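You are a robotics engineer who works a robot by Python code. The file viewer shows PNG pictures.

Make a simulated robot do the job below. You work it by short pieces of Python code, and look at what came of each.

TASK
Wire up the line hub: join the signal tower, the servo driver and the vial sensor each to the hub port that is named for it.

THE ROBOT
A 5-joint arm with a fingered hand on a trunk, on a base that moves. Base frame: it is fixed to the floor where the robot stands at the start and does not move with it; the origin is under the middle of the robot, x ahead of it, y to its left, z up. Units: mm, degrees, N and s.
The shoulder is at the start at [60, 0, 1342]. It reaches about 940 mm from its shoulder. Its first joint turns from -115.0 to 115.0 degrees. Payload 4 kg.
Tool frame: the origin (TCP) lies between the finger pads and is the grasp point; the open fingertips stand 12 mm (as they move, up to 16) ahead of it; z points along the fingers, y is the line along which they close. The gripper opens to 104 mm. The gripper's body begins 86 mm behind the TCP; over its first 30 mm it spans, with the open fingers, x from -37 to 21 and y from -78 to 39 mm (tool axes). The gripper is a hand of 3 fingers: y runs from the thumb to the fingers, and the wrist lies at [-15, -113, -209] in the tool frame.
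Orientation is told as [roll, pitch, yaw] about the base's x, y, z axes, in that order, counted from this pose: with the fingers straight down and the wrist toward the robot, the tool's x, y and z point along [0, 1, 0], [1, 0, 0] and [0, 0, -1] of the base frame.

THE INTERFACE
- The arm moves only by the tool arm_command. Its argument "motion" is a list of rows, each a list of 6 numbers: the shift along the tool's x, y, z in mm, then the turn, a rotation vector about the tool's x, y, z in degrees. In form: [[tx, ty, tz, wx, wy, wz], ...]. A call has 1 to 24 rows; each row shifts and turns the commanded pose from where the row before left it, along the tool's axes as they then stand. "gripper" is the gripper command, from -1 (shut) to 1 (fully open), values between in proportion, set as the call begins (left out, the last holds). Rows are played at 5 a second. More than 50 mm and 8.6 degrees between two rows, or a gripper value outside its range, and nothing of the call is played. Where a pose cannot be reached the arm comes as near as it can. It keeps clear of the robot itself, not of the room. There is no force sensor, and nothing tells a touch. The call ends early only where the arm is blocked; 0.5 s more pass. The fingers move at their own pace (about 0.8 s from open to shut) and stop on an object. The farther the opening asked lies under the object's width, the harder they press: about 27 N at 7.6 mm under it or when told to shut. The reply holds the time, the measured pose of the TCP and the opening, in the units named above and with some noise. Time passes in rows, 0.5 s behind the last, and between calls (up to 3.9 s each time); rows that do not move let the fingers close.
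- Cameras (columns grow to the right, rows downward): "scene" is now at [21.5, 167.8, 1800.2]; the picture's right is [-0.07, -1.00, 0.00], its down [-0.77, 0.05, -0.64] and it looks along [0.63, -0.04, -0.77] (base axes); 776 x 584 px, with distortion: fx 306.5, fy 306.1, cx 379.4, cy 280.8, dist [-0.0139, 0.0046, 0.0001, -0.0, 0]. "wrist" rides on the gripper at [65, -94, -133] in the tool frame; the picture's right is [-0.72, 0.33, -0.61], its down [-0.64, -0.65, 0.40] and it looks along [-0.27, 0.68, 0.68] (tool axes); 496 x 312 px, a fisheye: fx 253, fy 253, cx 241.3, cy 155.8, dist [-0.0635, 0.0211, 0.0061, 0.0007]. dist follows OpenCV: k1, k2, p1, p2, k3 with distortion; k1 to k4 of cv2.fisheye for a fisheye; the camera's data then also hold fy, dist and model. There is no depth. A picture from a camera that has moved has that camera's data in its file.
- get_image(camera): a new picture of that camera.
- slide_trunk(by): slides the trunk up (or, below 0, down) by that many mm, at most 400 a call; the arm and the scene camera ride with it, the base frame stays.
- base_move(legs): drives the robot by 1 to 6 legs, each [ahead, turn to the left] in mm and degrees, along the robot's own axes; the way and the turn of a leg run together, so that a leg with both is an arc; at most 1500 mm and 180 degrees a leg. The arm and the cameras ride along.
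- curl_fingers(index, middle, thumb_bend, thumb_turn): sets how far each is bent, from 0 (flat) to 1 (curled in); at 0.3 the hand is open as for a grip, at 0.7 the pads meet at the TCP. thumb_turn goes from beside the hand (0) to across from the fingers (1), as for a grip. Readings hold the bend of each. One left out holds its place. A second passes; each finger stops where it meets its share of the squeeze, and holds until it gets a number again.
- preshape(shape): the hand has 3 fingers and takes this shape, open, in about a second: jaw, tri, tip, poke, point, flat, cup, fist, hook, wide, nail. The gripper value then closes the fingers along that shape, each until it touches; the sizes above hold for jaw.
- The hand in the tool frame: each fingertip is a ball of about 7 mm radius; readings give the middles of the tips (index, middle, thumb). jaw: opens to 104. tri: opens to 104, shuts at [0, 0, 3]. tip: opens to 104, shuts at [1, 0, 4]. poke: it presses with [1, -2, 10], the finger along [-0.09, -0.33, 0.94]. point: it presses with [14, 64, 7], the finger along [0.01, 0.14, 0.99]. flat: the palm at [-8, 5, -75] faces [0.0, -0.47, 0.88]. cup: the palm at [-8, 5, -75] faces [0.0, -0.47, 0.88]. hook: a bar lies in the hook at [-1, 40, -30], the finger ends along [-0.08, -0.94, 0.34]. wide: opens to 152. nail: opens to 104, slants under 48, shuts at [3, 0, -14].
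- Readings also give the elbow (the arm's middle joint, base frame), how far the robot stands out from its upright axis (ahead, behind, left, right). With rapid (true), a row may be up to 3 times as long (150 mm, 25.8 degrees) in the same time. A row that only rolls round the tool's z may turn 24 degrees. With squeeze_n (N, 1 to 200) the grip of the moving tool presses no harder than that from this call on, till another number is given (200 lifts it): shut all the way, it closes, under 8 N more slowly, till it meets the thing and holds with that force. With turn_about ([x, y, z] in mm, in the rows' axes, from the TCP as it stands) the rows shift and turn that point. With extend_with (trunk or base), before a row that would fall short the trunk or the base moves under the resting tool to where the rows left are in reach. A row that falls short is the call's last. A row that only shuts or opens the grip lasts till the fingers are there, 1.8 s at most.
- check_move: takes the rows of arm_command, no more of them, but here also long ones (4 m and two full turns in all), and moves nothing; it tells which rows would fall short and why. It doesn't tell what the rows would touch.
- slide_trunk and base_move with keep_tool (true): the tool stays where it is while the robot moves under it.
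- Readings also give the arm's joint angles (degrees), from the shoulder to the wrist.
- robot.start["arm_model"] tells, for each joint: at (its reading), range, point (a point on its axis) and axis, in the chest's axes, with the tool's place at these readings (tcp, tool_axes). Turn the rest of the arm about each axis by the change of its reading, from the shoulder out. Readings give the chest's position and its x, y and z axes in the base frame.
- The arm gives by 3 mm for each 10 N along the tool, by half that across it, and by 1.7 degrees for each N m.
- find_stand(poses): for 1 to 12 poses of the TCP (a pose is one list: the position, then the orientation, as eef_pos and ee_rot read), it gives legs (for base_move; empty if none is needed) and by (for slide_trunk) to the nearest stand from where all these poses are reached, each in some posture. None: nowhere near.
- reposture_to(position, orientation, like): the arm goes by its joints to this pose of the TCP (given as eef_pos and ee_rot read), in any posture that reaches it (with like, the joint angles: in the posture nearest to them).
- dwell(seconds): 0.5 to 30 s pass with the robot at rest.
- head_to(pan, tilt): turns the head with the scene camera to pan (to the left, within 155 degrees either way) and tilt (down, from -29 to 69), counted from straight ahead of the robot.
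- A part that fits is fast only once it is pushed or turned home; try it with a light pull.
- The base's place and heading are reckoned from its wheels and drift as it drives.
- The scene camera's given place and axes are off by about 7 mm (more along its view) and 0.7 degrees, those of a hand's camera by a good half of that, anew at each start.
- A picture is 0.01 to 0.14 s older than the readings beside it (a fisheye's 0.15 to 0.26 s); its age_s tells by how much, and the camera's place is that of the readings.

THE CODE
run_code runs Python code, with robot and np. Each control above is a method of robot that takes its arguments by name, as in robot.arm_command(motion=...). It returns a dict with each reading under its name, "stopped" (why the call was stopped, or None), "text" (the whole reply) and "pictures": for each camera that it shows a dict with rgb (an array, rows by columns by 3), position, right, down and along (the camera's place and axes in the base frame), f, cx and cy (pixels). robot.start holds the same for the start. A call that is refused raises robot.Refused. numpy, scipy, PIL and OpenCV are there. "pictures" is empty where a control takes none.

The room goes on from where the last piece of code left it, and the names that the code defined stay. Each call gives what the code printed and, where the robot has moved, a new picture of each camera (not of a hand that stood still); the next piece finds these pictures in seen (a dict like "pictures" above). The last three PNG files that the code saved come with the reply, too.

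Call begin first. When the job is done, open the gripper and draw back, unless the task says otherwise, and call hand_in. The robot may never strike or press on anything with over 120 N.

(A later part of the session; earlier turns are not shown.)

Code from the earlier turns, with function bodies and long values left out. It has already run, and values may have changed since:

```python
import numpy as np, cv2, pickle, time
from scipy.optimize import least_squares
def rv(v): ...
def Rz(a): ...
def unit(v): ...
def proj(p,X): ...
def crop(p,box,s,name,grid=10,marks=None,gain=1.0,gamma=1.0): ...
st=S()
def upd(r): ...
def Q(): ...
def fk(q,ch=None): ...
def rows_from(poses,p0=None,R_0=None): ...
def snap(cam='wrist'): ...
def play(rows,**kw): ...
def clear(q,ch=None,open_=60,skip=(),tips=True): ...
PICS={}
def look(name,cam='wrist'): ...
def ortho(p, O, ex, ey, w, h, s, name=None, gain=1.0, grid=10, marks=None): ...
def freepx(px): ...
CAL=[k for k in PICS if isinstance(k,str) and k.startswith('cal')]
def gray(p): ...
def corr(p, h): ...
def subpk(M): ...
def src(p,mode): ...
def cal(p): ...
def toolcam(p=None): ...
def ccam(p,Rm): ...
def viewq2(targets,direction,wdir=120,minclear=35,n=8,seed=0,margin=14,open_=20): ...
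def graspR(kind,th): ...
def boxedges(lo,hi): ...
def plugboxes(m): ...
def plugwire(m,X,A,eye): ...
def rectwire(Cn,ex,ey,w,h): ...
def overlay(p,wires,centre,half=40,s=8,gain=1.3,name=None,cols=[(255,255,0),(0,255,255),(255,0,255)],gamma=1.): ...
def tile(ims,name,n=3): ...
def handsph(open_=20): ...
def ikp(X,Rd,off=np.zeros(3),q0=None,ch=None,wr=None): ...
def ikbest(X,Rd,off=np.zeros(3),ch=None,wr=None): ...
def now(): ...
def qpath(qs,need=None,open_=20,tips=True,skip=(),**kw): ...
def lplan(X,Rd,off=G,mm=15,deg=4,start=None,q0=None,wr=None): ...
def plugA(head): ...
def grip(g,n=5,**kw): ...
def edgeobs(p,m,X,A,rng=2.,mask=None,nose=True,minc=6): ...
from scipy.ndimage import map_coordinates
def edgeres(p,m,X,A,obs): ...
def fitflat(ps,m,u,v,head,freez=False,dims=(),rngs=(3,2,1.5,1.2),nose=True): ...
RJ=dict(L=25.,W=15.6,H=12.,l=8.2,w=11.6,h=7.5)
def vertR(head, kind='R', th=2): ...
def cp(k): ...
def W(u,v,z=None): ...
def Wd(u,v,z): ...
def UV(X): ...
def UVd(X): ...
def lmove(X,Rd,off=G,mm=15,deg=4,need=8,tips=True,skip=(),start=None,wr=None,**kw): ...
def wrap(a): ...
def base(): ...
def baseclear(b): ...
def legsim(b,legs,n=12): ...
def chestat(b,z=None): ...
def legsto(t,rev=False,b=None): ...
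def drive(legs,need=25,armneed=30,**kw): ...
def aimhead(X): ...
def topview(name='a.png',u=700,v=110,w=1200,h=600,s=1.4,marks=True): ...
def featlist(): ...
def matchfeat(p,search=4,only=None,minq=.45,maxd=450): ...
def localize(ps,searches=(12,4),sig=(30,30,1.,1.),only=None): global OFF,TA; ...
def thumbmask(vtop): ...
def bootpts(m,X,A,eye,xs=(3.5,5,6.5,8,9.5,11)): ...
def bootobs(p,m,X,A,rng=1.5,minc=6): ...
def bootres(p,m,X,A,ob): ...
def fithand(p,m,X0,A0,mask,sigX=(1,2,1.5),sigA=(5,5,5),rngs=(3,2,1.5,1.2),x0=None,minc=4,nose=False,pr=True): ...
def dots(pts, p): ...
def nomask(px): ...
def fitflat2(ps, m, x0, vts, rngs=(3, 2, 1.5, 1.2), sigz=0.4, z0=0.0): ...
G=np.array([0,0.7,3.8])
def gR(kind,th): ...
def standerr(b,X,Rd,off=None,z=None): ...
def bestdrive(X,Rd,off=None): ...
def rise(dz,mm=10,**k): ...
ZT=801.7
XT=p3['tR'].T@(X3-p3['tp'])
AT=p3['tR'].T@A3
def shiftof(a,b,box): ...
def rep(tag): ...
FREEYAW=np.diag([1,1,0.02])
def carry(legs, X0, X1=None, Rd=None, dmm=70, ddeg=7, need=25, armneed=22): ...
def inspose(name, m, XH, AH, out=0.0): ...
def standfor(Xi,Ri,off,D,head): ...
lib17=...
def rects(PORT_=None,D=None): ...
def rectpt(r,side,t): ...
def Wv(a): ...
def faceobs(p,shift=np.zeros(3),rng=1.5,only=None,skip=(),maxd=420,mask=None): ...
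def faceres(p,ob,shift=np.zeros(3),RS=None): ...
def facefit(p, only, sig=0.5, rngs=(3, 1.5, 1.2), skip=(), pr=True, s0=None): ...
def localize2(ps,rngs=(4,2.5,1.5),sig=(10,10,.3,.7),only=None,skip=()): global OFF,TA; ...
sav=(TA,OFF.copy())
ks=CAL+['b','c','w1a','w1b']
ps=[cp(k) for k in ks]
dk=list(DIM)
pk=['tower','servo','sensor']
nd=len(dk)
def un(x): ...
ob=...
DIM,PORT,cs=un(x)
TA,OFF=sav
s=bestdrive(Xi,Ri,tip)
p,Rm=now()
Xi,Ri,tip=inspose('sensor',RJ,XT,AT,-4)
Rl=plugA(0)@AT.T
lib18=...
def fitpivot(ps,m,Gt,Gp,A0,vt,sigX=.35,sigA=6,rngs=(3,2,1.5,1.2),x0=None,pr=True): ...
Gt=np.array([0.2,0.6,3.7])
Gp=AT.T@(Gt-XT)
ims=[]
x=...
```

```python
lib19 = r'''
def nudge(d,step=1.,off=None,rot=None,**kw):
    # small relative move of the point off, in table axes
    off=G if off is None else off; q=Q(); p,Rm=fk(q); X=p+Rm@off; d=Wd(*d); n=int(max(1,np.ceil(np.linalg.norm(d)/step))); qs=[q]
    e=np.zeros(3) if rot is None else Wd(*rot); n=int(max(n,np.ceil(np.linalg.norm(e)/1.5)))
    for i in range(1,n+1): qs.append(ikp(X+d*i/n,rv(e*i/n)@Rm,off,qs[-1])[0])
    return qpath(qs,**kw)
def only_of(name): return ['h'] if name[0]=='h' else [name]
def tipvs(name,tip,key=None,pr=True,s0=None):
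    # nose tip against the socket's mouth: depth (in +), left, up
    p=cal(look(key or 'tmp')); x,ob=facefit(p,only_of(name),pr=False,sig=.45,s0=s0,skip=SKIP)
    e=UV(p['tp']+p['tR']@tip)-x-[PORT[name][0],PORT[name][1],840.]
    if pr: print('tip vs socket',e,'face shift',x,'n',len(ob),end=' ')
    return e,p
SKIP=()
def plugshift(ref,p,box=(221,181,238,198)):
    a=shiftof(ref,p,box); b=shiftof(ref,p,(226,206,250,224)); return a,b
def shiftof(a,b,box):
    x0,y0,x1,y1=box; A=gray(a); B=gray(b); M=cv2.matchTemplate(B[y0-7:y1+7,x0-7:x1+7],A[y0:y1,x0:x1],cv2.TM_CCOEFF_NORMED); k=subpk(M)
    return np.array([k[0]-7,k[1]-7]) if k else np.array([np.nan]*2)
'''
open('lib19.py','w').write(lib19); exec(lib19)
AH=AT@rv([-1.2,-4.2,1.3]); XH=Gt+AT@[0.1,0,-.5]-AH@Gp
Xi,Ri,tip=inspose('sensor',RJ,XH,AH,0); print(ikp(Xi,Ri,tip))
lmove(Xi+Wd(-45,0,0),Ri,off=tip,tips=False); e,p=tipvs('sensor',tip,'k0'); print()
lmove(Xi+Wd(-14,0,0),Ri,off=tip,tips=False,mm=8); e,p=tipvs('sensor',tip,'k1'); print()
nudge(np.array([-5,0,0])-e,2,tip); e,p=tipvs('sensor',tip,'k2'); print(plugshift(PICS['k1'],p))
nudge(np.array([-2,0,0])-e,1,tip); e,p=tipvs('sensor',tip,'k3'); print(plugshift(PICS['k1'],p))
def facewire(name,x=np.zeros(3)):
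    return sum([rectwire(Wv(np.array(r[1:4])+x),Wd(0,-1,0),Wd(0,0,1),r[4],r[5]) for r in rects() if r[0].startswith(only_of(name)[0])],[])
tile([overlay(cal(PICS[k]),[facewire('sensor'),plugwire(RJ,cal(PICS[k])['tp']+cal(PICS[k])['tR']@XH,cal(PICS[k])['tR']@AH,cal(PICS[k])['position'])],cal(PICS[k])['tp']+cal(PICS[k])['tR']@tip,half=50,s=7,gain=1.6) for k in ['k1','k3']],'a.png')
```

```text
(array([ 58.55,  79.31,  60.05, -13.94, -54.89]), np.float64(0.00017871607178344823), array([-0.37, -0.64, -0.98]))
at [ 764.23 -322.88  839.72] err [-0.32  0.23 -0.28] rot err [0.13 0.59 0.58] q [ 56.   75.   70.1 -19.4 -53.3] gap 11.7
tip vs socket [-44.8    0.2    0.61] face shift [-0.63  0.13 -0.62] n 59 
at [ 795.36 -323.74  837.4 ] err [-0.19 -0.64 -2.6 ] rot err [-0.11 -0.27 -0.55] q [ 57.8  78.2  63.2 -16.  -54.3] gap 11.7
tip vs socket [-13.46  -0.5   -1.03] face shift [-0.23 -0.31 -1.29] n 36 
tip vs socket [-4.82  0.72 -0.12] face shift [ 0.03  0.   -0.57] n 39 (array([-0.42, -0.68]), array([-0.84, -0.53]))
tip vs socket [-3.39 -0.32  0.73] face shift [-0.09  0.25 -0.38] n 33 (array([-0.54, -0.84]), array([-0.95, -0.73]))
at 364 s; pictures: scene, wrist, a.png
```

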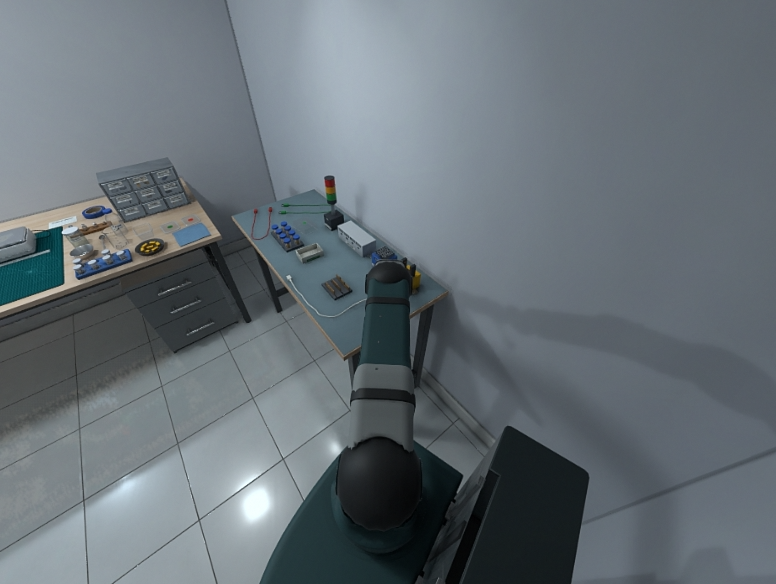

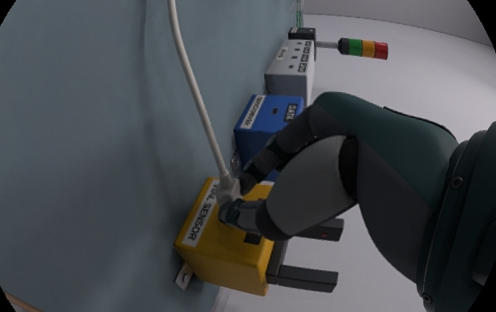

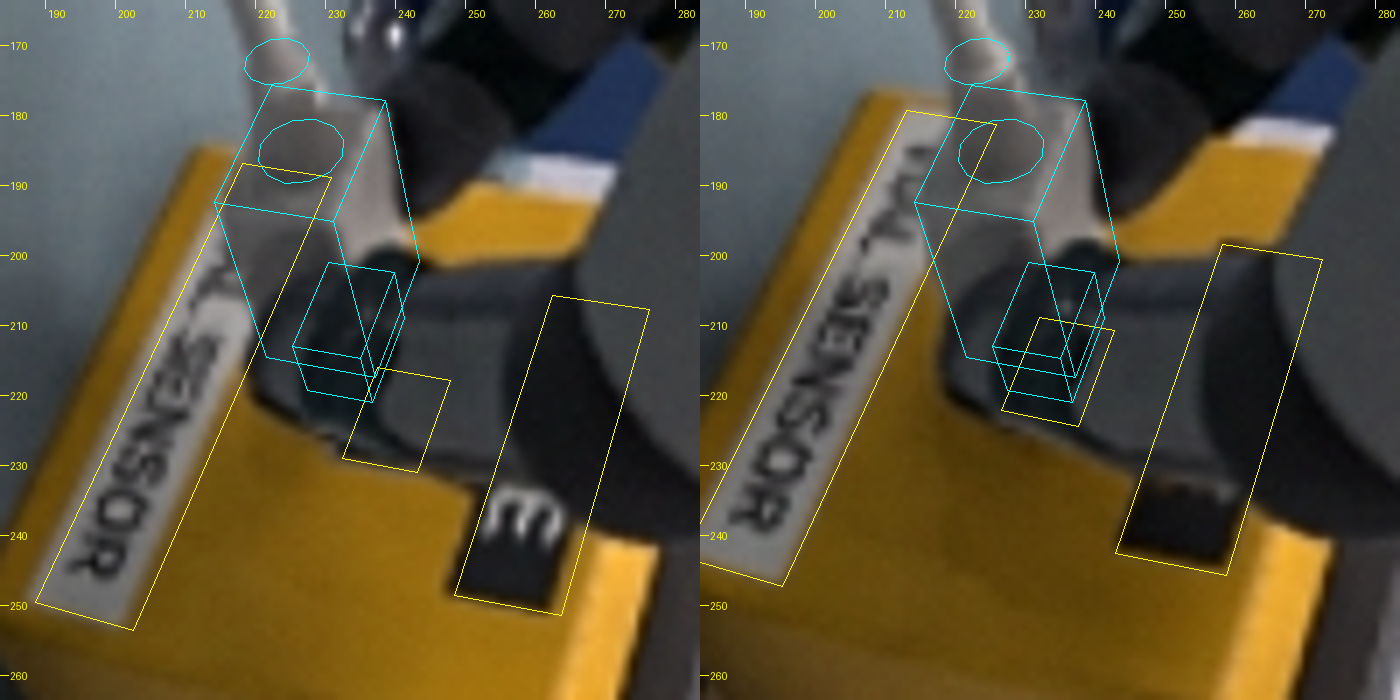

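```python
ks=[]
for i in range(5):
    nudge([1.5,0,0],.75,tip); k='m%d'%i; e,p=tipvs('sensor',tip,k); a,b=plugshift(PICS['k3'],p); print(a,b,st.r['fingertips'][0],st.r['fingertips'][2]); ks.append(k)
    if np.linalg.norm(b)>2 or np.linalg.norm(a)>2: break
tile([overlay(toolcam(PICS[k]),[plugwire(RJ,XH,AH,toolcam()['position'])],G,half=40,s=6,gain=1.7) for k in ['k3']+ks],'a.png',n=3)
```

```text
tip vs socket [-1.01 -0.83  0.21] face shift [-0.39  0.04 -0.59] n 34 [-0.06 -2.29] [-1.03 -1.32] [1.4, 12.4, 3.0] [2.3, -12.8, 2.8]
at 365 s; pictures: scene, wrist, a.png
```

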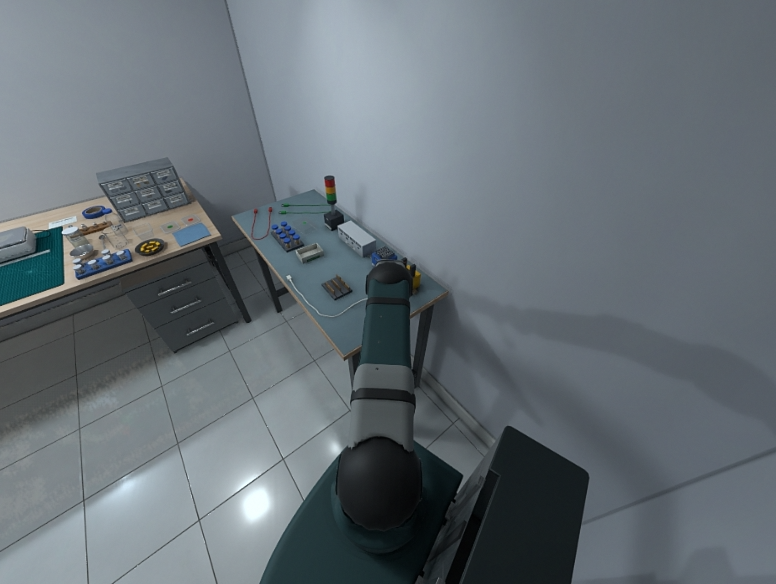

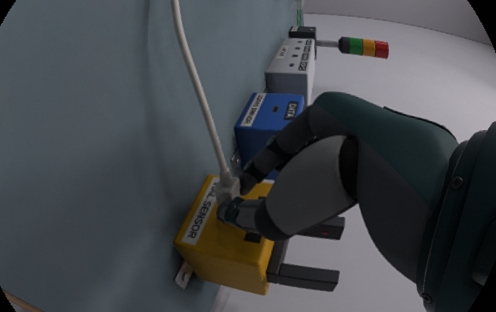

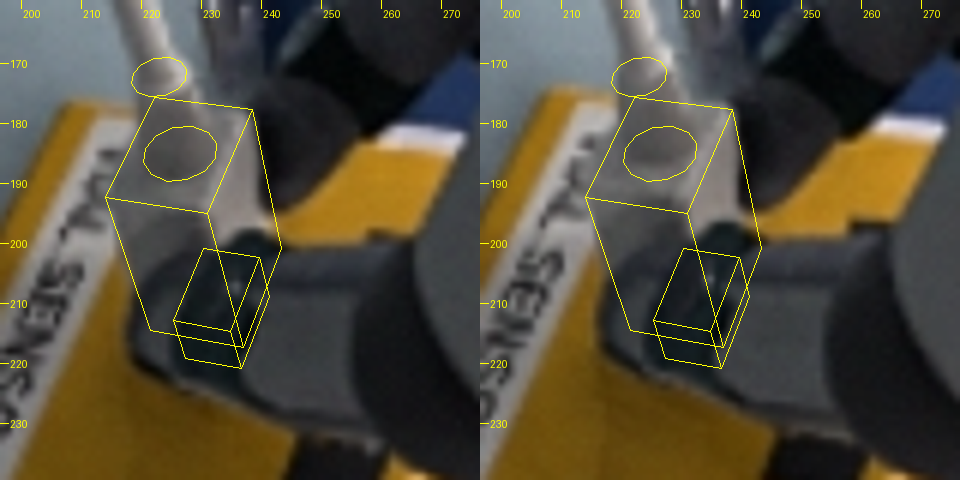

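```python
def idx(ref,p): return shiftof(ref,p,(238,172,256,197))
nudge([-9,0,0],1.5,tip); e,p=tipvs('sensor',tip,'n0'); print(plugshift(PICS['k1'],p))
for i in range(9):
    nudge([1,0,0],.5,tip); k='m%d'%i; e,p=tipvs('sensor',tip,k); a,b=plugshift(PICS['n0'],p); print('plug',a,'thumb',b,'lab',shiftof(PICS['n0'],p,(186,222,206,244)))
    if np.linalg.norm(a)>1.8: break
```

```text
tip vs socket [-10.8   -1.43   0.68] face shift [-0.11 -0.16 -0.42] n 36 (array([-0.62, -2.23]), array([-1.42, -1.78]))
tip vs socket [-9.41 -1.55  1.48] face shift [ 0.09 -0.43 -0.28] n 38 plug [ 0.05 -0.02] thumb [0.03 0.04] lab [-1.3  -1.29]
tip vs socket [-8.82 -0.77  1.37] face shift [-0.01  0.28  0.04] n 38 plug [ 0.05 -0.03] thumb [0.01 0.01] lab [-1.77 -0.94]
tip vs socket [-7.56  0.41  2.06] face shift [ 0.25 -0.    0.07] n 41 plug [ 0.05 -0.06] thumb [0.04 0.02] lab [-3.59 -0.62]
tip vs socket [-6.56 -0.89  1.55] face shift [-0.31  0.49 -0.7 ] n 39 plug [0.18 0.29] thumb [0.3 0.2] lab [-2.62 -2.57]
tip vs socket [-5.28 -0.71  1.44] face shift [0.18 0.19 0.14] n 37 plug [1.12 2.21] thumb [2.18 1.43] lab [-3.06 -3.31]
at 373 s; pictures: scene, wrist
```

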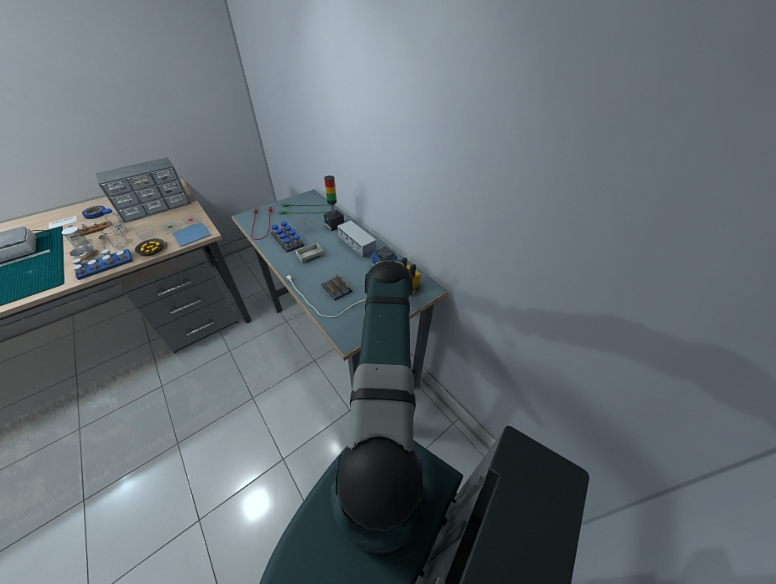

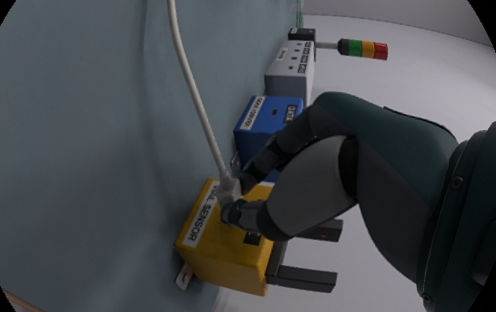

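```python
def diffim(a,b,box,s=4):
    A,B=gray(a),gray(b); im=np.clip(np.dstack([A,B,B])*2.2,0,255).astype(np.uint8); return crop(im,box,s,None,grid=20)
tile([diffim(PICS['m3'],PICS['m4'],(190,80,400,260)),diffim(PICS['k1'],PICS['n0'],(190,80,400,260))],'a.png',n=2)
for k in ['k1','k2','k3','n0','m0','m1','m2','m3','m4']:
    r=PICS[k]['r']; print(k,r['t'],r['finger_gap'],r['bend'],r['fingertips'][0],r['fingertips'][2])
ref=snap()
for i in range(8):
    upd(robot.dwell(seconds=1.5)); p=snap(); print(st.r['t'],plugshift(ref,p),shiftof(ref,p,(186,222,206,244)))
```

```text
k1 360.6 11.7 [0.67, 1.0, 0.66, 1.0] [1.4, 12.4, 3.0] [1.1, -12.4, 3.2]
k2 362.4 11.8 [0.67, 1.0, 0.66, 1.0] [1.4, 12.4, 3.0] [1.1, -12.4, 3.2]
k3 363.6 11.8 [0.67, 1.0, 0.66, 1.0] [1.4, 12.4, 3.0] [1.1, -12.4, 3.2]
n0 367.4 11.9 [0.66, 1.0, 0.66, 1.0] [1.4, 12.4, 3.0] [2.5, -11.8, 2.8]
m0 368.6 11.9 [0.66, 1.0, 0.66, 1.0] [1.4, 12.4, 3.0] [2.5, -11.8, 2.8]
m1 369.6 11.9 [0.66, 1.0, 0.66, 1.0] [1.4, 12.4, 3.0] [2.5, -11.8, 2.8]
m2 370.6 11.9 [0.66, 1.0, 0.66, 1.0] [1.4, 12.4, 3.0] [2.5, -11.8, 2.8]
m3 371.9 11.6 [0.66, 1.0, 0.66, 1.0] [1.4, 12.4, 3.0] [1.4, -11.9, 3.5]
m4 373.2 11.5 [0.66, 1.0, 0.66, 1.0] [1.4, 12.4, 3.0] [-0.2, -11.9, 3.4]
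374.7 (array([-0.3 , -0.68]), array([-0.84, -0.55])) [-0.06  0.  ]
376.2 (array([-0.8 , -1.33]), array([-1.39, -0.95])) [-0.08 -0.01]
377.7 (array([-0.84, -1.36]), array([-1.39, -0.95])) [-0.07 -0.01]
379.2 (array([-0.83, -1.31]), array([-1.4 , -0.98])) [-0.07 -0.01]
380.7 (array([-0.82, -1.34]), array([-1.41, -0.97])) [-0.09 -0.  ]
382.3 (array([-1.3 , -3.41]), array([-3.02, -2.15])) [-0.09 -0.01]
383.8 (array([-0.93, -2.84]), array([-2.57, -1.7 ])) [-0.09 -0.01]
385.3 (array([-0.92, -2.77]), array([-2.52, -1.68])) [-0.08 -0.01]
at 385 s; pictures: scene, wrist, a.png
```

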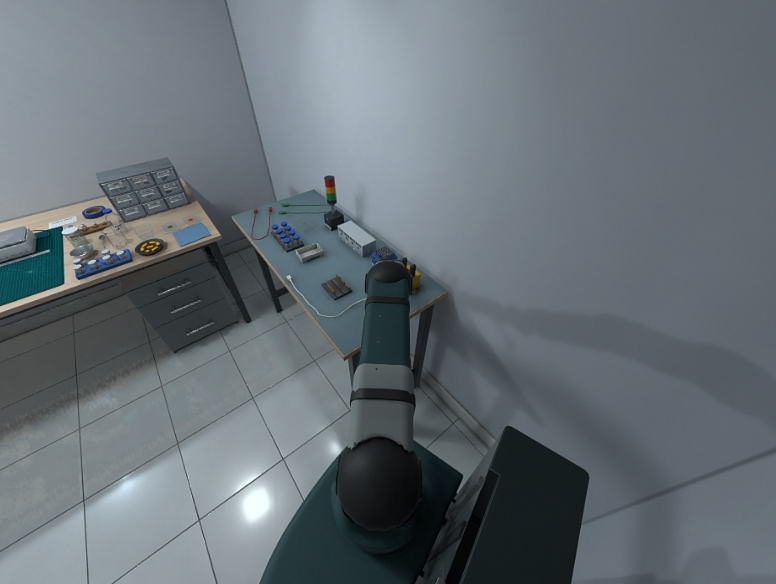

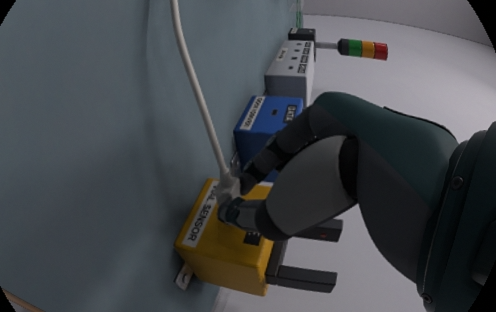

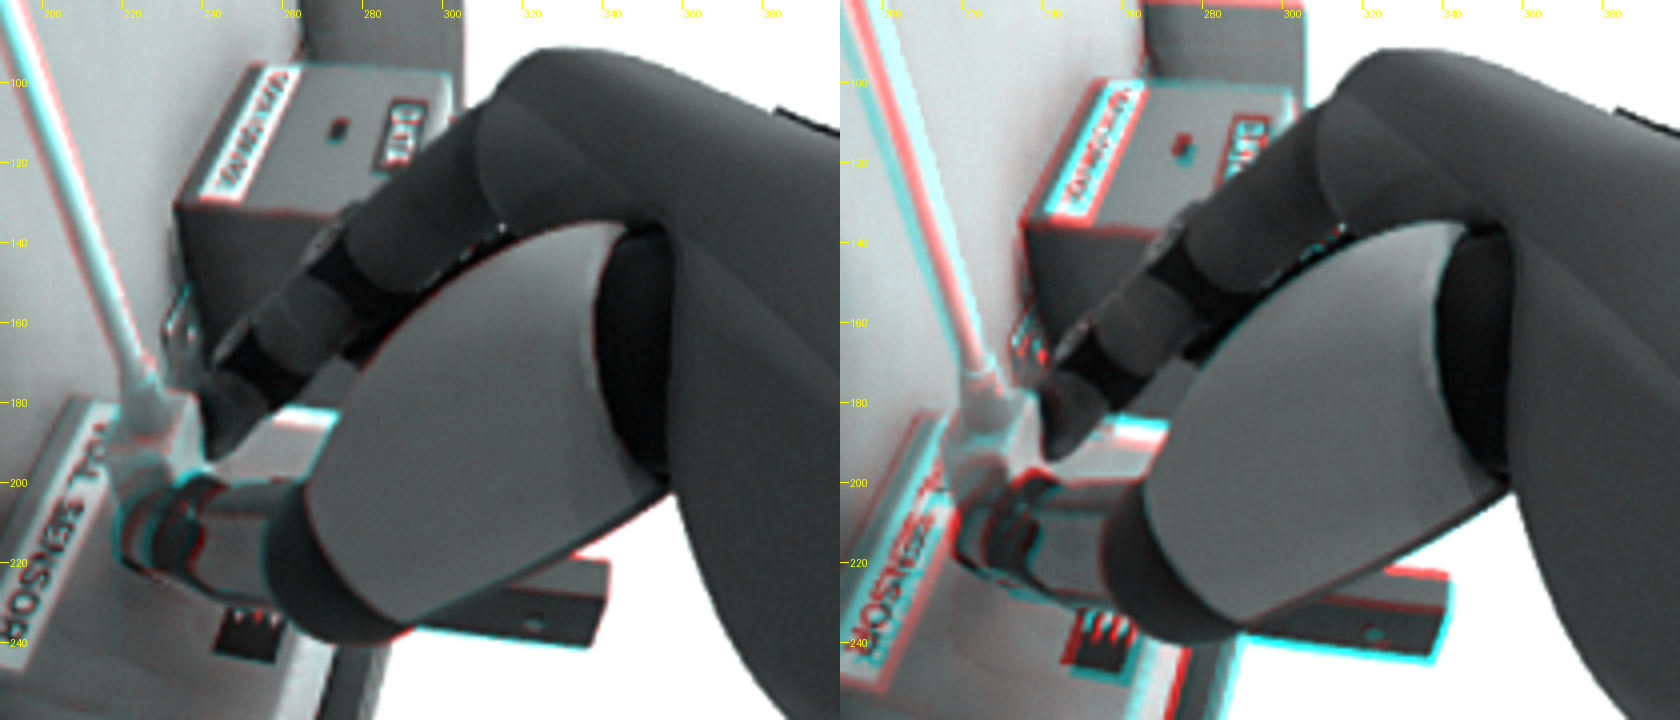

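```python
nudge([-25,0,0],5,tip)
def watch(tag,n=8,dt=1.5):
    ref=snap(); out=[]
    for i in range(n):
        upd(robot.dwell(seconds=dt)); out.append(np.round(plugshift(ref,snap())[1],1).tolist())
    print(tag,'gap',st.r['finger_gap'],st.r['fingertips'][0],st.r['fingertips'][2],out)
grip(-0.8,n=4,squeeze_n=200); watch('g-0.8'); look('h0')
grip(-0.85,n=4); watch('g-0.85'); look('h1')
grip(-1,n=4,squeeze_n=12); watch('12N'); look('h2')
tile([overlay(toolcam(PICS[k]),[plugwire(RJ,XH,AH,toolcam()['position'])],G,half=34,s=7,gain=1.7) for k in ['h0','h1','h2']],'a.png',n=3)
```

```text
gap 13.3 tips [[1.0, 12.4, 4.2], [-7.5, -1.8, -58.6], [0.5, -12.5, 2.9]] None
g-0.8 gap 11.6 [0.8, 12.8, 3.7] [0.5, -13.5, 3.3] [[0.1, 1.4], [0.4, 0.6], [0.3, 1.1], [0.4, 1.4], [0.6, 0.9], [0.7, 0.3], [0.4, 0.5], [0.6, 1.4]]
gap 10.8 tips [[1.0, 11.6, 4.1], [-7.7, -2.3, -58.9], [0.8, -12.6, 2.6]] None
g-0.85 gap 10.3 [1.5, 12.4, 3.9] [0.9, -13.4, 3.0] [[-0.0, -0.1], [1.1, 0.7], [-0.7, -0.1], [-2.0, -1.2], [-2.0, -1.2], [-3.8, -3.0], [0.2, 0.6], [-0.3, -0.1]]
gap 10.6 tips [[2.1, 11.8, 3.9], [-7.7, -2.3, -58.9], [0.9, -13.4, 3.0]] None
12N gap 11.0 [1.3, 11.8, 4.3] [1.2, -12.9, 3.2] [[-0.3, -0.1], [-0.3, -0.1], [0.3, 0.7], [0.3, 0.7], [0.3, 0.7], [0.1, 0.1], [0.1, 0.1], [0.1, 0.1]]
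at 429 s; pictures: scene, wrist, a.png
```

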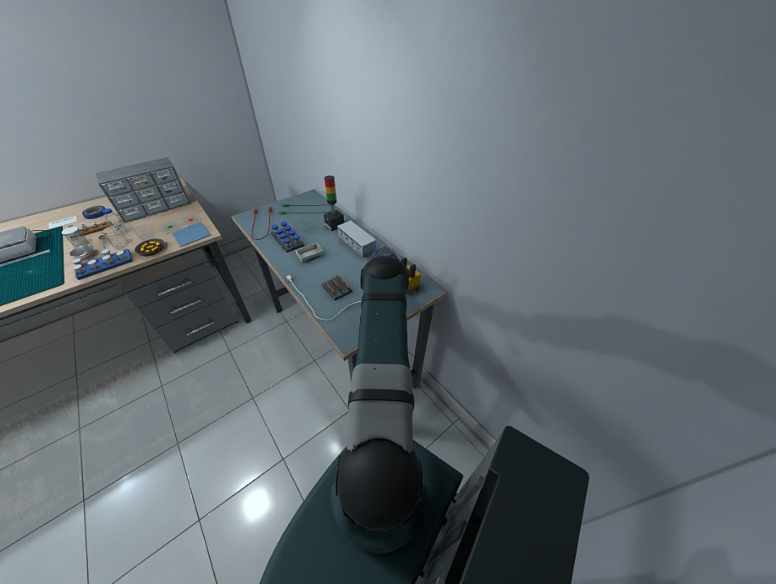

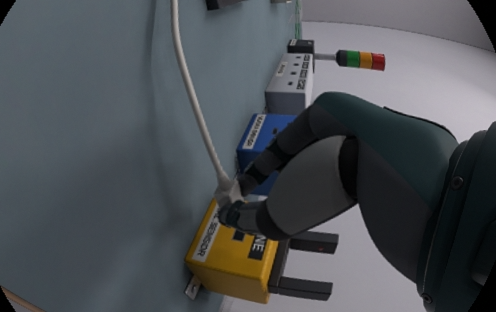

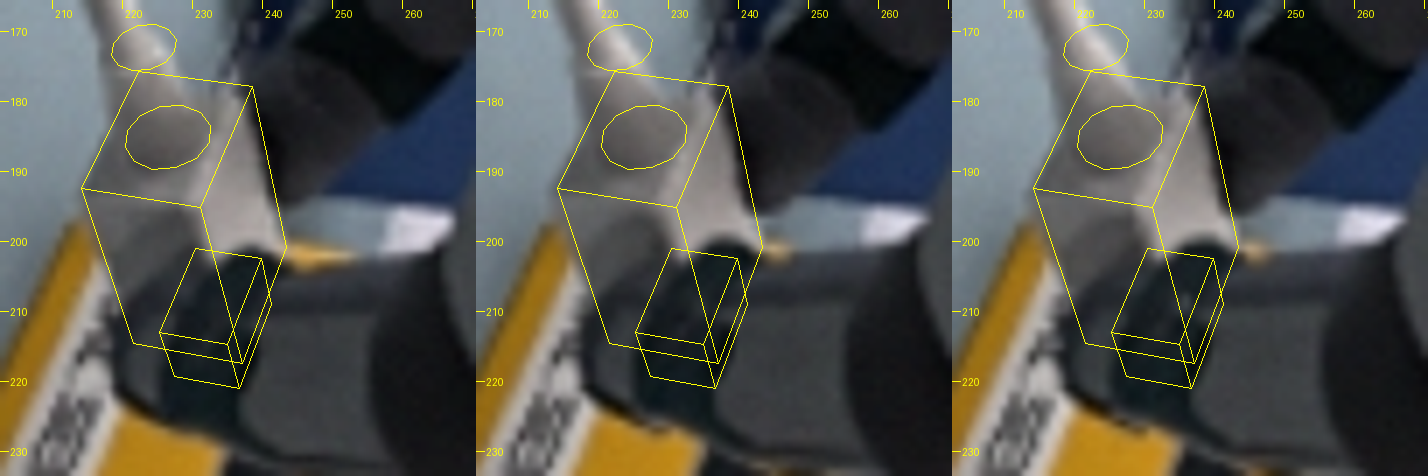

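```python
r=upd(robot.curl_fingers(middle=1.0)); print(r['bend'],r['finger_gap']); watch('curl',n=8,dt=1); look('h0')
print(st.r['text'])
tile([overlay(toolcam(PICS[k]),[plugwire(RJ,XH,AH,toolcam()['position'])],G,half=34,s=7,gain=1.7) for k in ['h2','h0']],'a.png',n=3)
```

```text
[0.65, 1.0, 0.66, 1.0] 10.3
curl gap 10.3 [0.0, 11.9, 3.4] [-0.4, -13.0, 2.9] [[0.0, 0.0], [0.0, -0.0], [0.0, -0.0], [0.0, 0.0], [0.0, 0.0], [0.0, -0.0], [0.0, 0.0], [0.0, 0.0]]
t: 438.1
eef_pos: [802.5, -165.6, 848.8]
ee_rot: [-41.2, -2.0, 101.5]
finger_gap: 10.3
shape: fingers
bend: [0.65, 1.0, 0.66, 1.0]
fingertips: [[0.0, 11.9, 3.4], [-9.5, -7.2, -58.2], [-0.4, -13.0, 2.9]]
joint angles: [56.9, 76.2, 0.0, 67.3, 0.0, -18.2, -53.7]
elbow: [589.6, -520.1, 1274.3]
trunk travel left (down, up): [-743.0, 247.0]
robot x, y, heading: [458.5, -874.4, 118.1]
stands out: [510.0, 286.0, 326.0, 658.0]
chest position: [456.6, -869.7, 1228.9]
chest axes: [[-0.4753, 0.8798, 0.0], [-0.8798, -0.4753, 0.0001], [0.0001, 0.0001, 1.0]]
head pan, tilt: [-55.0, 43.3]
at 438 s; pictures: scene, wrist, a.png
```

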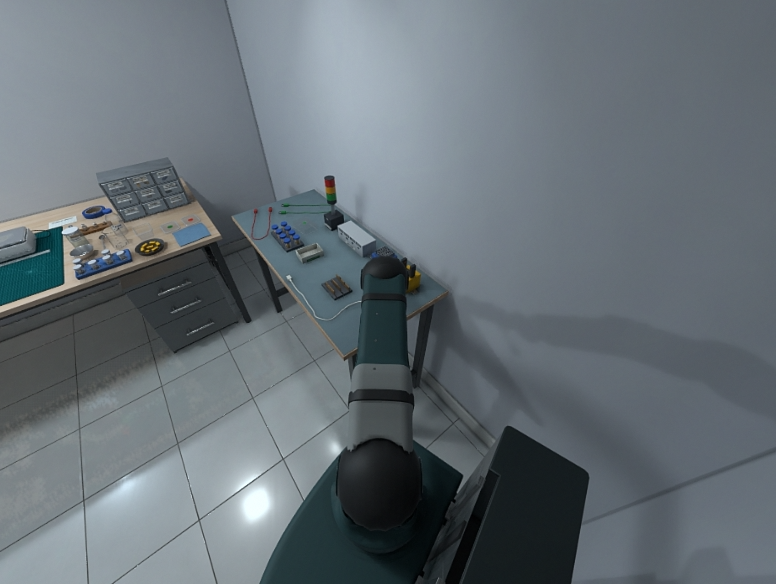

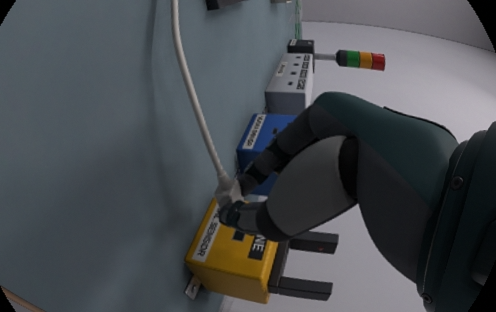

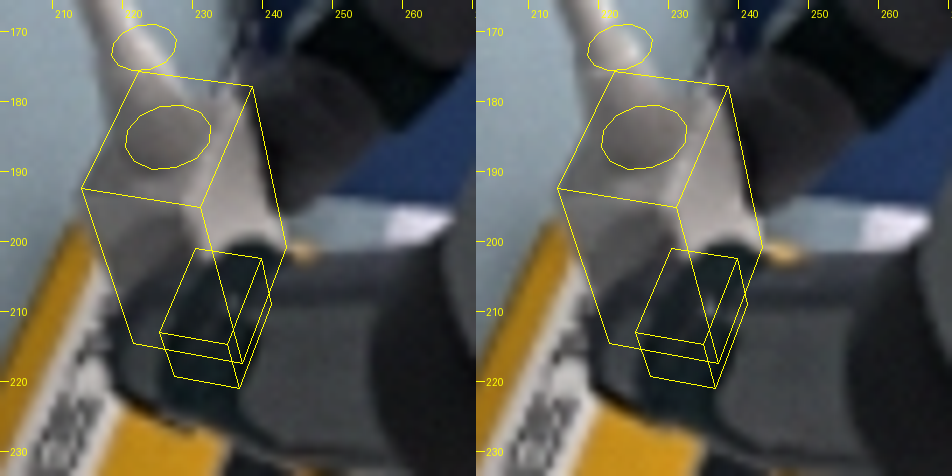

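```python
Rl=plugA(0)@gR('L',45)
lmove(W(735,-330,ZT+20),Rl,off=G,wr=FREEYAW,tips=False,mm=8)
lmove(W(735,-330,ZT+12.5),Rl,off=G,wr=FREEYAW,tips=False,mm=2)
r=upd(robot.arm_command(motion=[[0]*6]*6,gripper=0.1)); print(r['shape'],r['fingertips'])
rise(15); look('p1')
p=cal(PICS['p1']); ortho(p,W(735,-330,ZT+6),Wd(0,-1,0),Wd(1,0,0),120,120,5,'a.png',gain=1.6);
```

```text
at [ 734.95 -330.68  821.16] err [-0.05 -0.68 -0.54] rot err [0.04 0.35 2.84] q [ 55.5  77.3  72.3 -25.9 -57.6] gap 10.3
at [ 735.63 -330.05  815.38] err [ 0.63 -0.05  1.18] rot err [-0.04 -0.44  3.23] q [ 55.5  78.4  71.5 -26.7 -58.3] gap 10.3
tip [[0.0, 35.8, 3.6], [-8.3, -3.8, -47.3], [0.0, -37.7, 3.4]]
at [ 734.74 -329.8   830.23] err [-0.84  0.31 -0.19] rot err [ 0.  -0.   0.1] q [ 55.4  76.2  73.4 -26.4 -58.3] gap 57.4
at 444 s; pictures: scene, wrist, a.png
```

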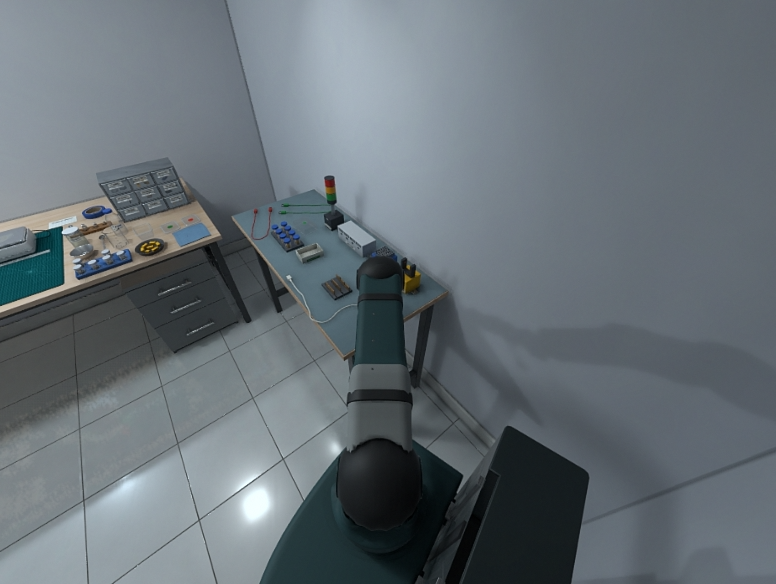

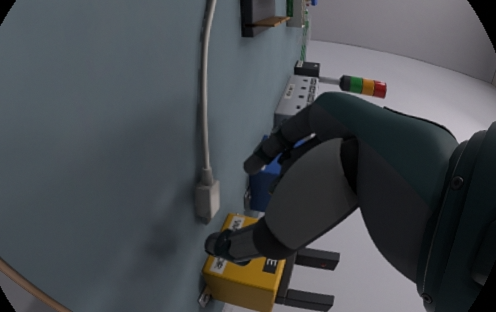

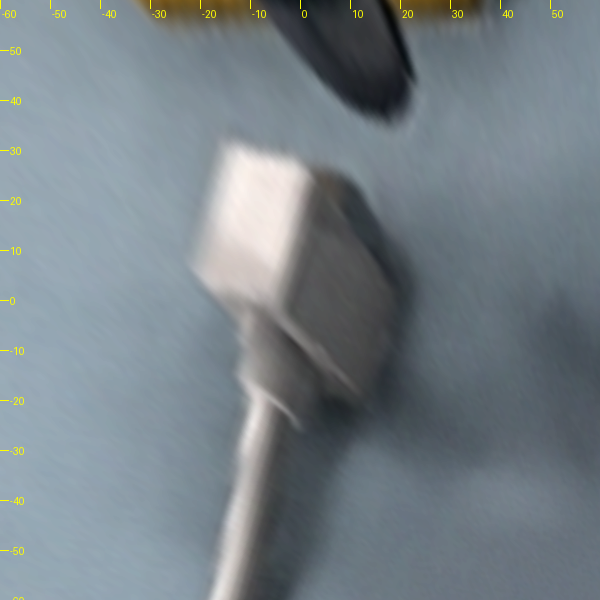

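```python
lib20 = r'''
def survey(m,x0,kind='L',th=45,rngs=(6,4,3,2,1.5),name='a.png',high=True):
    X=W(x0[0],x0[1],ZT+m['H']/2); A=plugA(x0[2]); Rg=A@gR(kind,th); ks=[]
    if high:
        lmove(X+(A@[45,35,100] if kind=='L' else A@[0,20,60]),Rg,off=G,wr=FREEYAW,need=15); look('s0'); ks.append('s0')
        X,A,x0=fitflat2([cal(PICS['s0'])],m,x0,[None],rngs=rngs,sigz=.1); Rg=A@gR(kind,th)
    lmove(X+[0,0,30],Rg,off=G,wr=FREEYAW,need=8); look('s1'); ks.append('s1')
    ps=[cal(PICS[k]) for k in ks]; X,A,x=fitflat2(ps,m,x0,[None,230][-len(ks):],rngs=(3,2,1.5),sigz=.6)
    tile([overlay(p,[plugwire(m,X,A,p['position'])],X,half=30,s=7,gain=1.6) for p in ps],name)
    print('drive',bestdrive(X,A@gR(kind,th)),'rot err',ikp(X,A@gR(kind,th),G)[2])
    return X,A,x
def freeze(): r=upd(robot.curl_fingers(middle=1.0)); print('frozen gap',r['finger_gap'],r['fingertips'][0],r['fingertips'][2])
def pinch(m,X,A,x,kind='L',th=45,fwd=1.5,hgt=8.8,N=16,vt=201,lift=30):
    Rg=A@gR(kind,th); gp=np.array([fwd,0,hgt-m['H']/2]); Xg=X+A@gp
    lmove(Xg+[0,0,3],Rg,off=G,mm=6,tips=False)
    def rel(key):
        p=cal(look(key)); tc=toolcam(p); X0=p['tR'].T@(X-p['tp']); A0=p['tR'].T@A
        Xt,At,xx,_=fithand(tc,m,X0,A0,thumbmask(230),sigX=(.5,.5,.5),sigA=(.3,.3,1.5),pr=False,rngs=(3,2,1.5))
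        g=At.T@(G-Xt); print(key,'pinch in plug axes',g,'fit',xx); return Xt,At,g
    for i in range(3):
        Xt,At,g=rel('p3'); e=gp-g
        if abs(e[2])<.45 and np.abs(e[:2]).max()<1.: break
        nudge(UVd(A@e),1.5)
    else: Xt,At,g=rel('p3')
    grip(-0.55,n=5); grip(-1,n=5,squeeze_n=N); freeze(); look('p5')
    rise(lift,mm=6); look('p6')
    return Xt,At,g
'''
open('lib20.py','w').write(lib20); exec(lib20)
X1,A1,x1=fitflat2([cal(PICS['p1'])],RJ,[740,-329,-13],[230],rngs=(5,4,3,2,1.5),sigz=.1)
s=bestdrive(X1,A1@gR('L',45)); print(s)
rise(70)
p,Rm=now(); lmove(W(715,-420,ZT+100),Rm,off=G,wr=FREEYAW)
drive([[float(s[0]),0]],armneed=15)
X1,A1,x1=survey(RJ,x1)
```

```text
fit u,v,head,dz [ 736.94 -330.77  -16.57    0.02] n [99] med 0.19
[254.16 450.59]
at [ 735.43 -328.51  899.68] err [ 0.28  1.03 -0.65] rot err [-0.04  0.03 -0.  ] q [ 55.4  66.   80.7 -23.5 -58.3] gap 57.4
at [ 715.17 -420.32  900.81] err [ 0.17 -0.32 -0.89] rot err [ 0.03  0.09 -3.68] q [ 59.   58.1 101.  -35.9 -58.2] gap 57.4
legs [[254.2, 0.0]] base clear 73 arm clear 52.7
base [ 204.96 -709.61  107.46] wanted [ 207.77 -708.74  106.86] None
Traceback (most recent call last):
  File "code56", line 36, in <module>
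    X1,A1,x1=survey(RJ,x1)
             ~~~~~~^^^^^^^
RuntimeError: clearance (np.float64(5.1), 'sensor', 0)
at 450 s; pictures: scene, wrist
```

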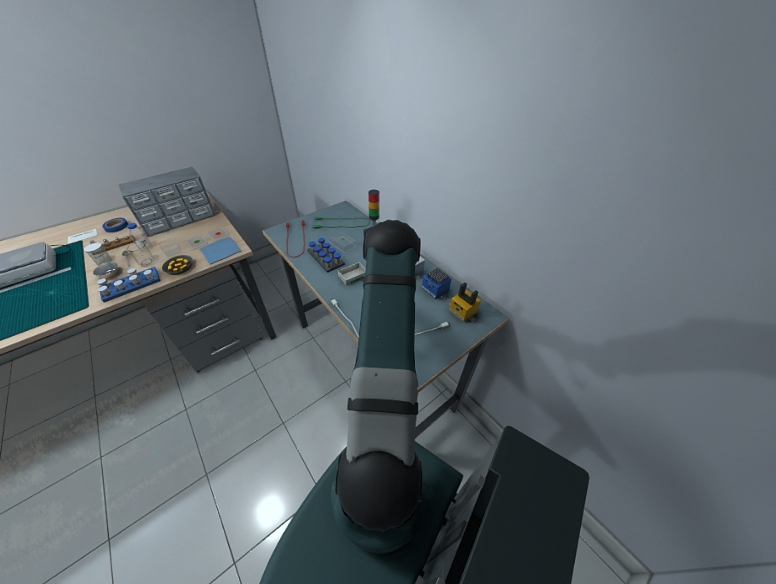

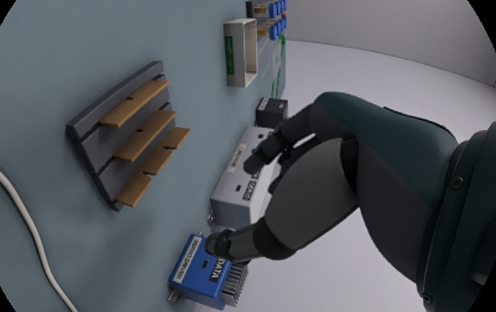

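```python
lib21 = r'''
def qpath(qs,need=None,open_=None,tips=True,skip=(),**kw):
    if need is not None:
        o=max(abs(st.r['fingertips'][0][1]),abs(st.r['fingertips'][2][1]),14)
        c=min((clear(q,open_=o,tips=tips,skip=skip) for q in qs),key=lambda a:a[0])
        if c[0]<need: raise RuntimeError('clearance %s'%(c,))
    poses=[fk(q) for q in qs]; rows=rows_from(poses[1:],*poses[0]); A=np.array(rows)
    assert np.linalg.norm(A[:,:3],axis=1).max()<50 and np.linalg.norm(A[:,3:],axis=1).max()<8.6,'step'
    r=play(rows,**kw)
    if r['stopped']: raise RuntimeError(r['text'])
    return r
def survey(m,x0,kind='L',th=45,rngs=(6,4,3,2,1.5),name='a.png',high=(10,20,100)):
    X=W(x0[0],x0[1],ZT+m['H']/2); A=plugA(x0[2]); Rg=A@gR(kind,th); ks=[]
    if high:
        lmove(X+A@high,Rg,off=G,wr=FREEYAW,need=15); look('s0'); ks.append('s0')
        X,A,x0=fitflat2([cal(PICS['s0'])],m,x0,[None],rngs=rngs,sigz=.1); Rg=A@gR(kind,th)
    lmove(X+[0,0,30],Rg,off=G,wr=FREEYAW,need=8); look('s1'); ks.append('s1')
    ps=[cal(PICS[k]) for k in ks]; X,A,x=fitflat2(ps,m,x0,[None,230][-len(ks):],rngs=(3,2,1.5),sigz=.6)
    tile([overlay(p,[plugwire(m,X,A,p['position'])],X,half=30,s=7,gain=1.6) for p in ps],name)
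    print('drive',bestdrive(X,A@gR(kind,th)),'rot err',ikp(X,A@gR(kind,th),G)[2])
    return X,A,x
def reloc(keys=None,sig=(12,12,.15,.6)):
    ps=[cal(PICS[k]) for k in keys] if keys else [cal(look('loc'))]
    localize(ps,searches=(14,4),sig=sig); return localize2(ps,rngs=(2.5,1.5),sig=(3,3,.15,.5))
'''
open('lib21.py','w').write(lib21); exec(lib21)
reloc()
X1,A1,x1=survey(RJ,x1)
```

```text
localize du,dv,dz,dyaw [-0.1  -0.83 -0.    0.  ] feat [['servo.port', 'servo.name']] res px 0.09 TA 11.24 OFF [-3.07  3.62 -0.06]
localize2 du,dv,dz,dyaw [-0.91 -0.25  0.01 -0.04] sd [1.26 0.58 0.15 0.36] n [93] med [0.12] TA 11.2 OFF [-3.83  3.82 -0.04]
at [ 752.58 -314.07  908.27] err [0.35 0.38 0.57] rot err [-0.04 -0.19  1.08] q [ 74.4  57.5 100.4 -34.6 -58.1] gap 57.4
fit u,v,head,dz [ 738.35 -329.79  -14.51   -0.  ] n [110] med 0.17
at [ 736.63 -329.5   838.31] err [-1.71  0.29  0.62] rot err [ 0.11  0.23 -1.59] q [ 74.8  66.6  98.6 -41.7 -57.7] gap 57.4
fit u,v,head,dz [ 737.29 -330.12  -14.72    1.02] n [110, 108] med 0.21
drive [-15.36 457.19] rot err [-0.47 -0.45 -0.9 ]
at 456 s; pictures: scene, wrist, a.png
```

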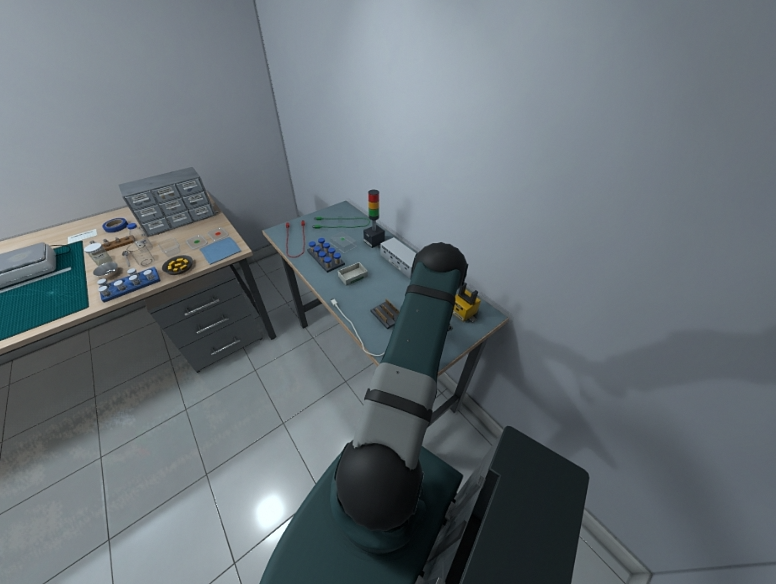

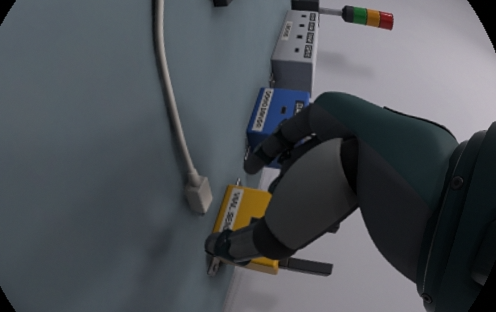

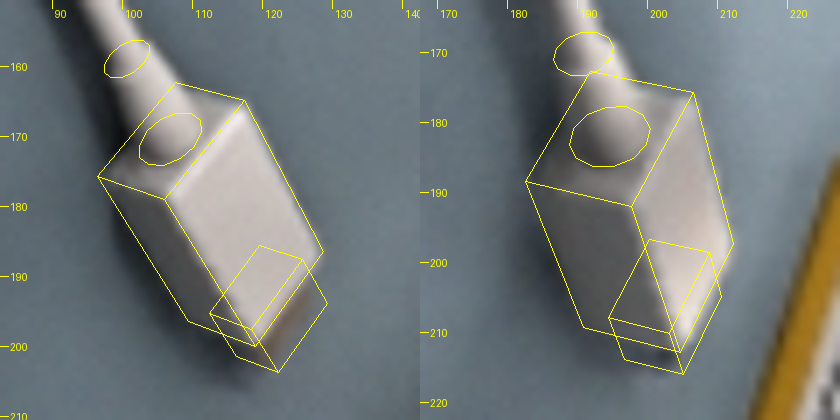

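```python
X1,A1,x1=fitflat2([cal(PICS['s0']),cal(PICS['s1'])],RJ,x1,[None,230],rngs=(2,1.5),sigz=.25)
XT,AT,g=pinch(RJ,X1,A1,x1,th=46)
Gt=np.array([0.2,0.6,3.7]); Gp=AT.T@(Gt-XT); print(Gp); Gp[1]=0
ims=[]
for k in ['p3','p5','p6']:
    X,A,x,pts=fitpivot([PICS[k]],RJ,Gt,Gp,AT,201,sigX=.6); tc=toolcam(PICS[k])
    ims.append(overlay(tc,[plugwire(RJ,X,A,tc['position']),dots(pts[0],tc)],XT-5*AT[:,0],half=24,s=10,gain=1.7))
tile(ims,'a.png')
```

```text
fit u,v,head,dz [ 737.39 -330.08  -14.72    0.95] n [109, 108] med 0.2
at [ 738.09 -329.91  815.39] err [-0.75  0.56  0.94] rot err [-0.54  0.05 -0.66] q [ 74.9  70.4  95.9 -43.2 -59.3] gap 57.4
p3 pinch in plug axes [1.67 0.34 7.38] fit [-0.54 -0.   -1.01 -0.18 -1.37 -2.64]
p3 pinch in plug axes [1.91 1.15 2.91] fit [-0.08 -1.11 -0.58 -0.22 -0.85 -2.54]
p3 pinch in plug axes [ 1.21 -0.69  1.95] fit [-0.05 -0.91 -1.06 -0.21 -1.44 -2.75]
p3 pinch in plug axes [1.52 0.43 2.79] fit [ 0.05 -0.86 -0.84 -0.11 -1.16 -2.86]
gap 20.2 tips [[0.8, 19.7, 4.4], [-8.9, -3.5, -47.1], [0.1, -20.2, 4.7]] None
gap 10.0 tips [[1.0, 10.7, 3.7], [-8.3, -3.4, -56.3], [0.1, -13.8, 2.4]] None
frozen gap 10.1 [1.0, 10.7, 3.7] [0.1, -13.8, 2.4]
at [ 736.61 -330.59  840.22] err [-2.17  0.51  0.16] rot err [ 0.01  0.06 -0.03] q [ 74.9  66.5  98.9 -42.2 -59.2] gap 10.1
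[1.31 0.32 2.72]
pivot [-0.06  0.13 -0.13] roll,pitch,yaw [ 0.18 -0.14  0.62] nose shift [-0.06  0.34 -0.08] n [62]
pivot [ 0.48 -1.57 -0.49] roll,pitch,yaw [2.38 2.68 2.3 ] nose shift [ 0.31 -0.66 -1.37] n [54]
pivot [ 1.22 -2.92  0.5 ] roll,pitch,yaw [ -1.49  -4.69 -14.15] nose shift [ 0.78 -7.73  2.14] n [48]
at 468 s; pictures: scene, wrist, a.png
```

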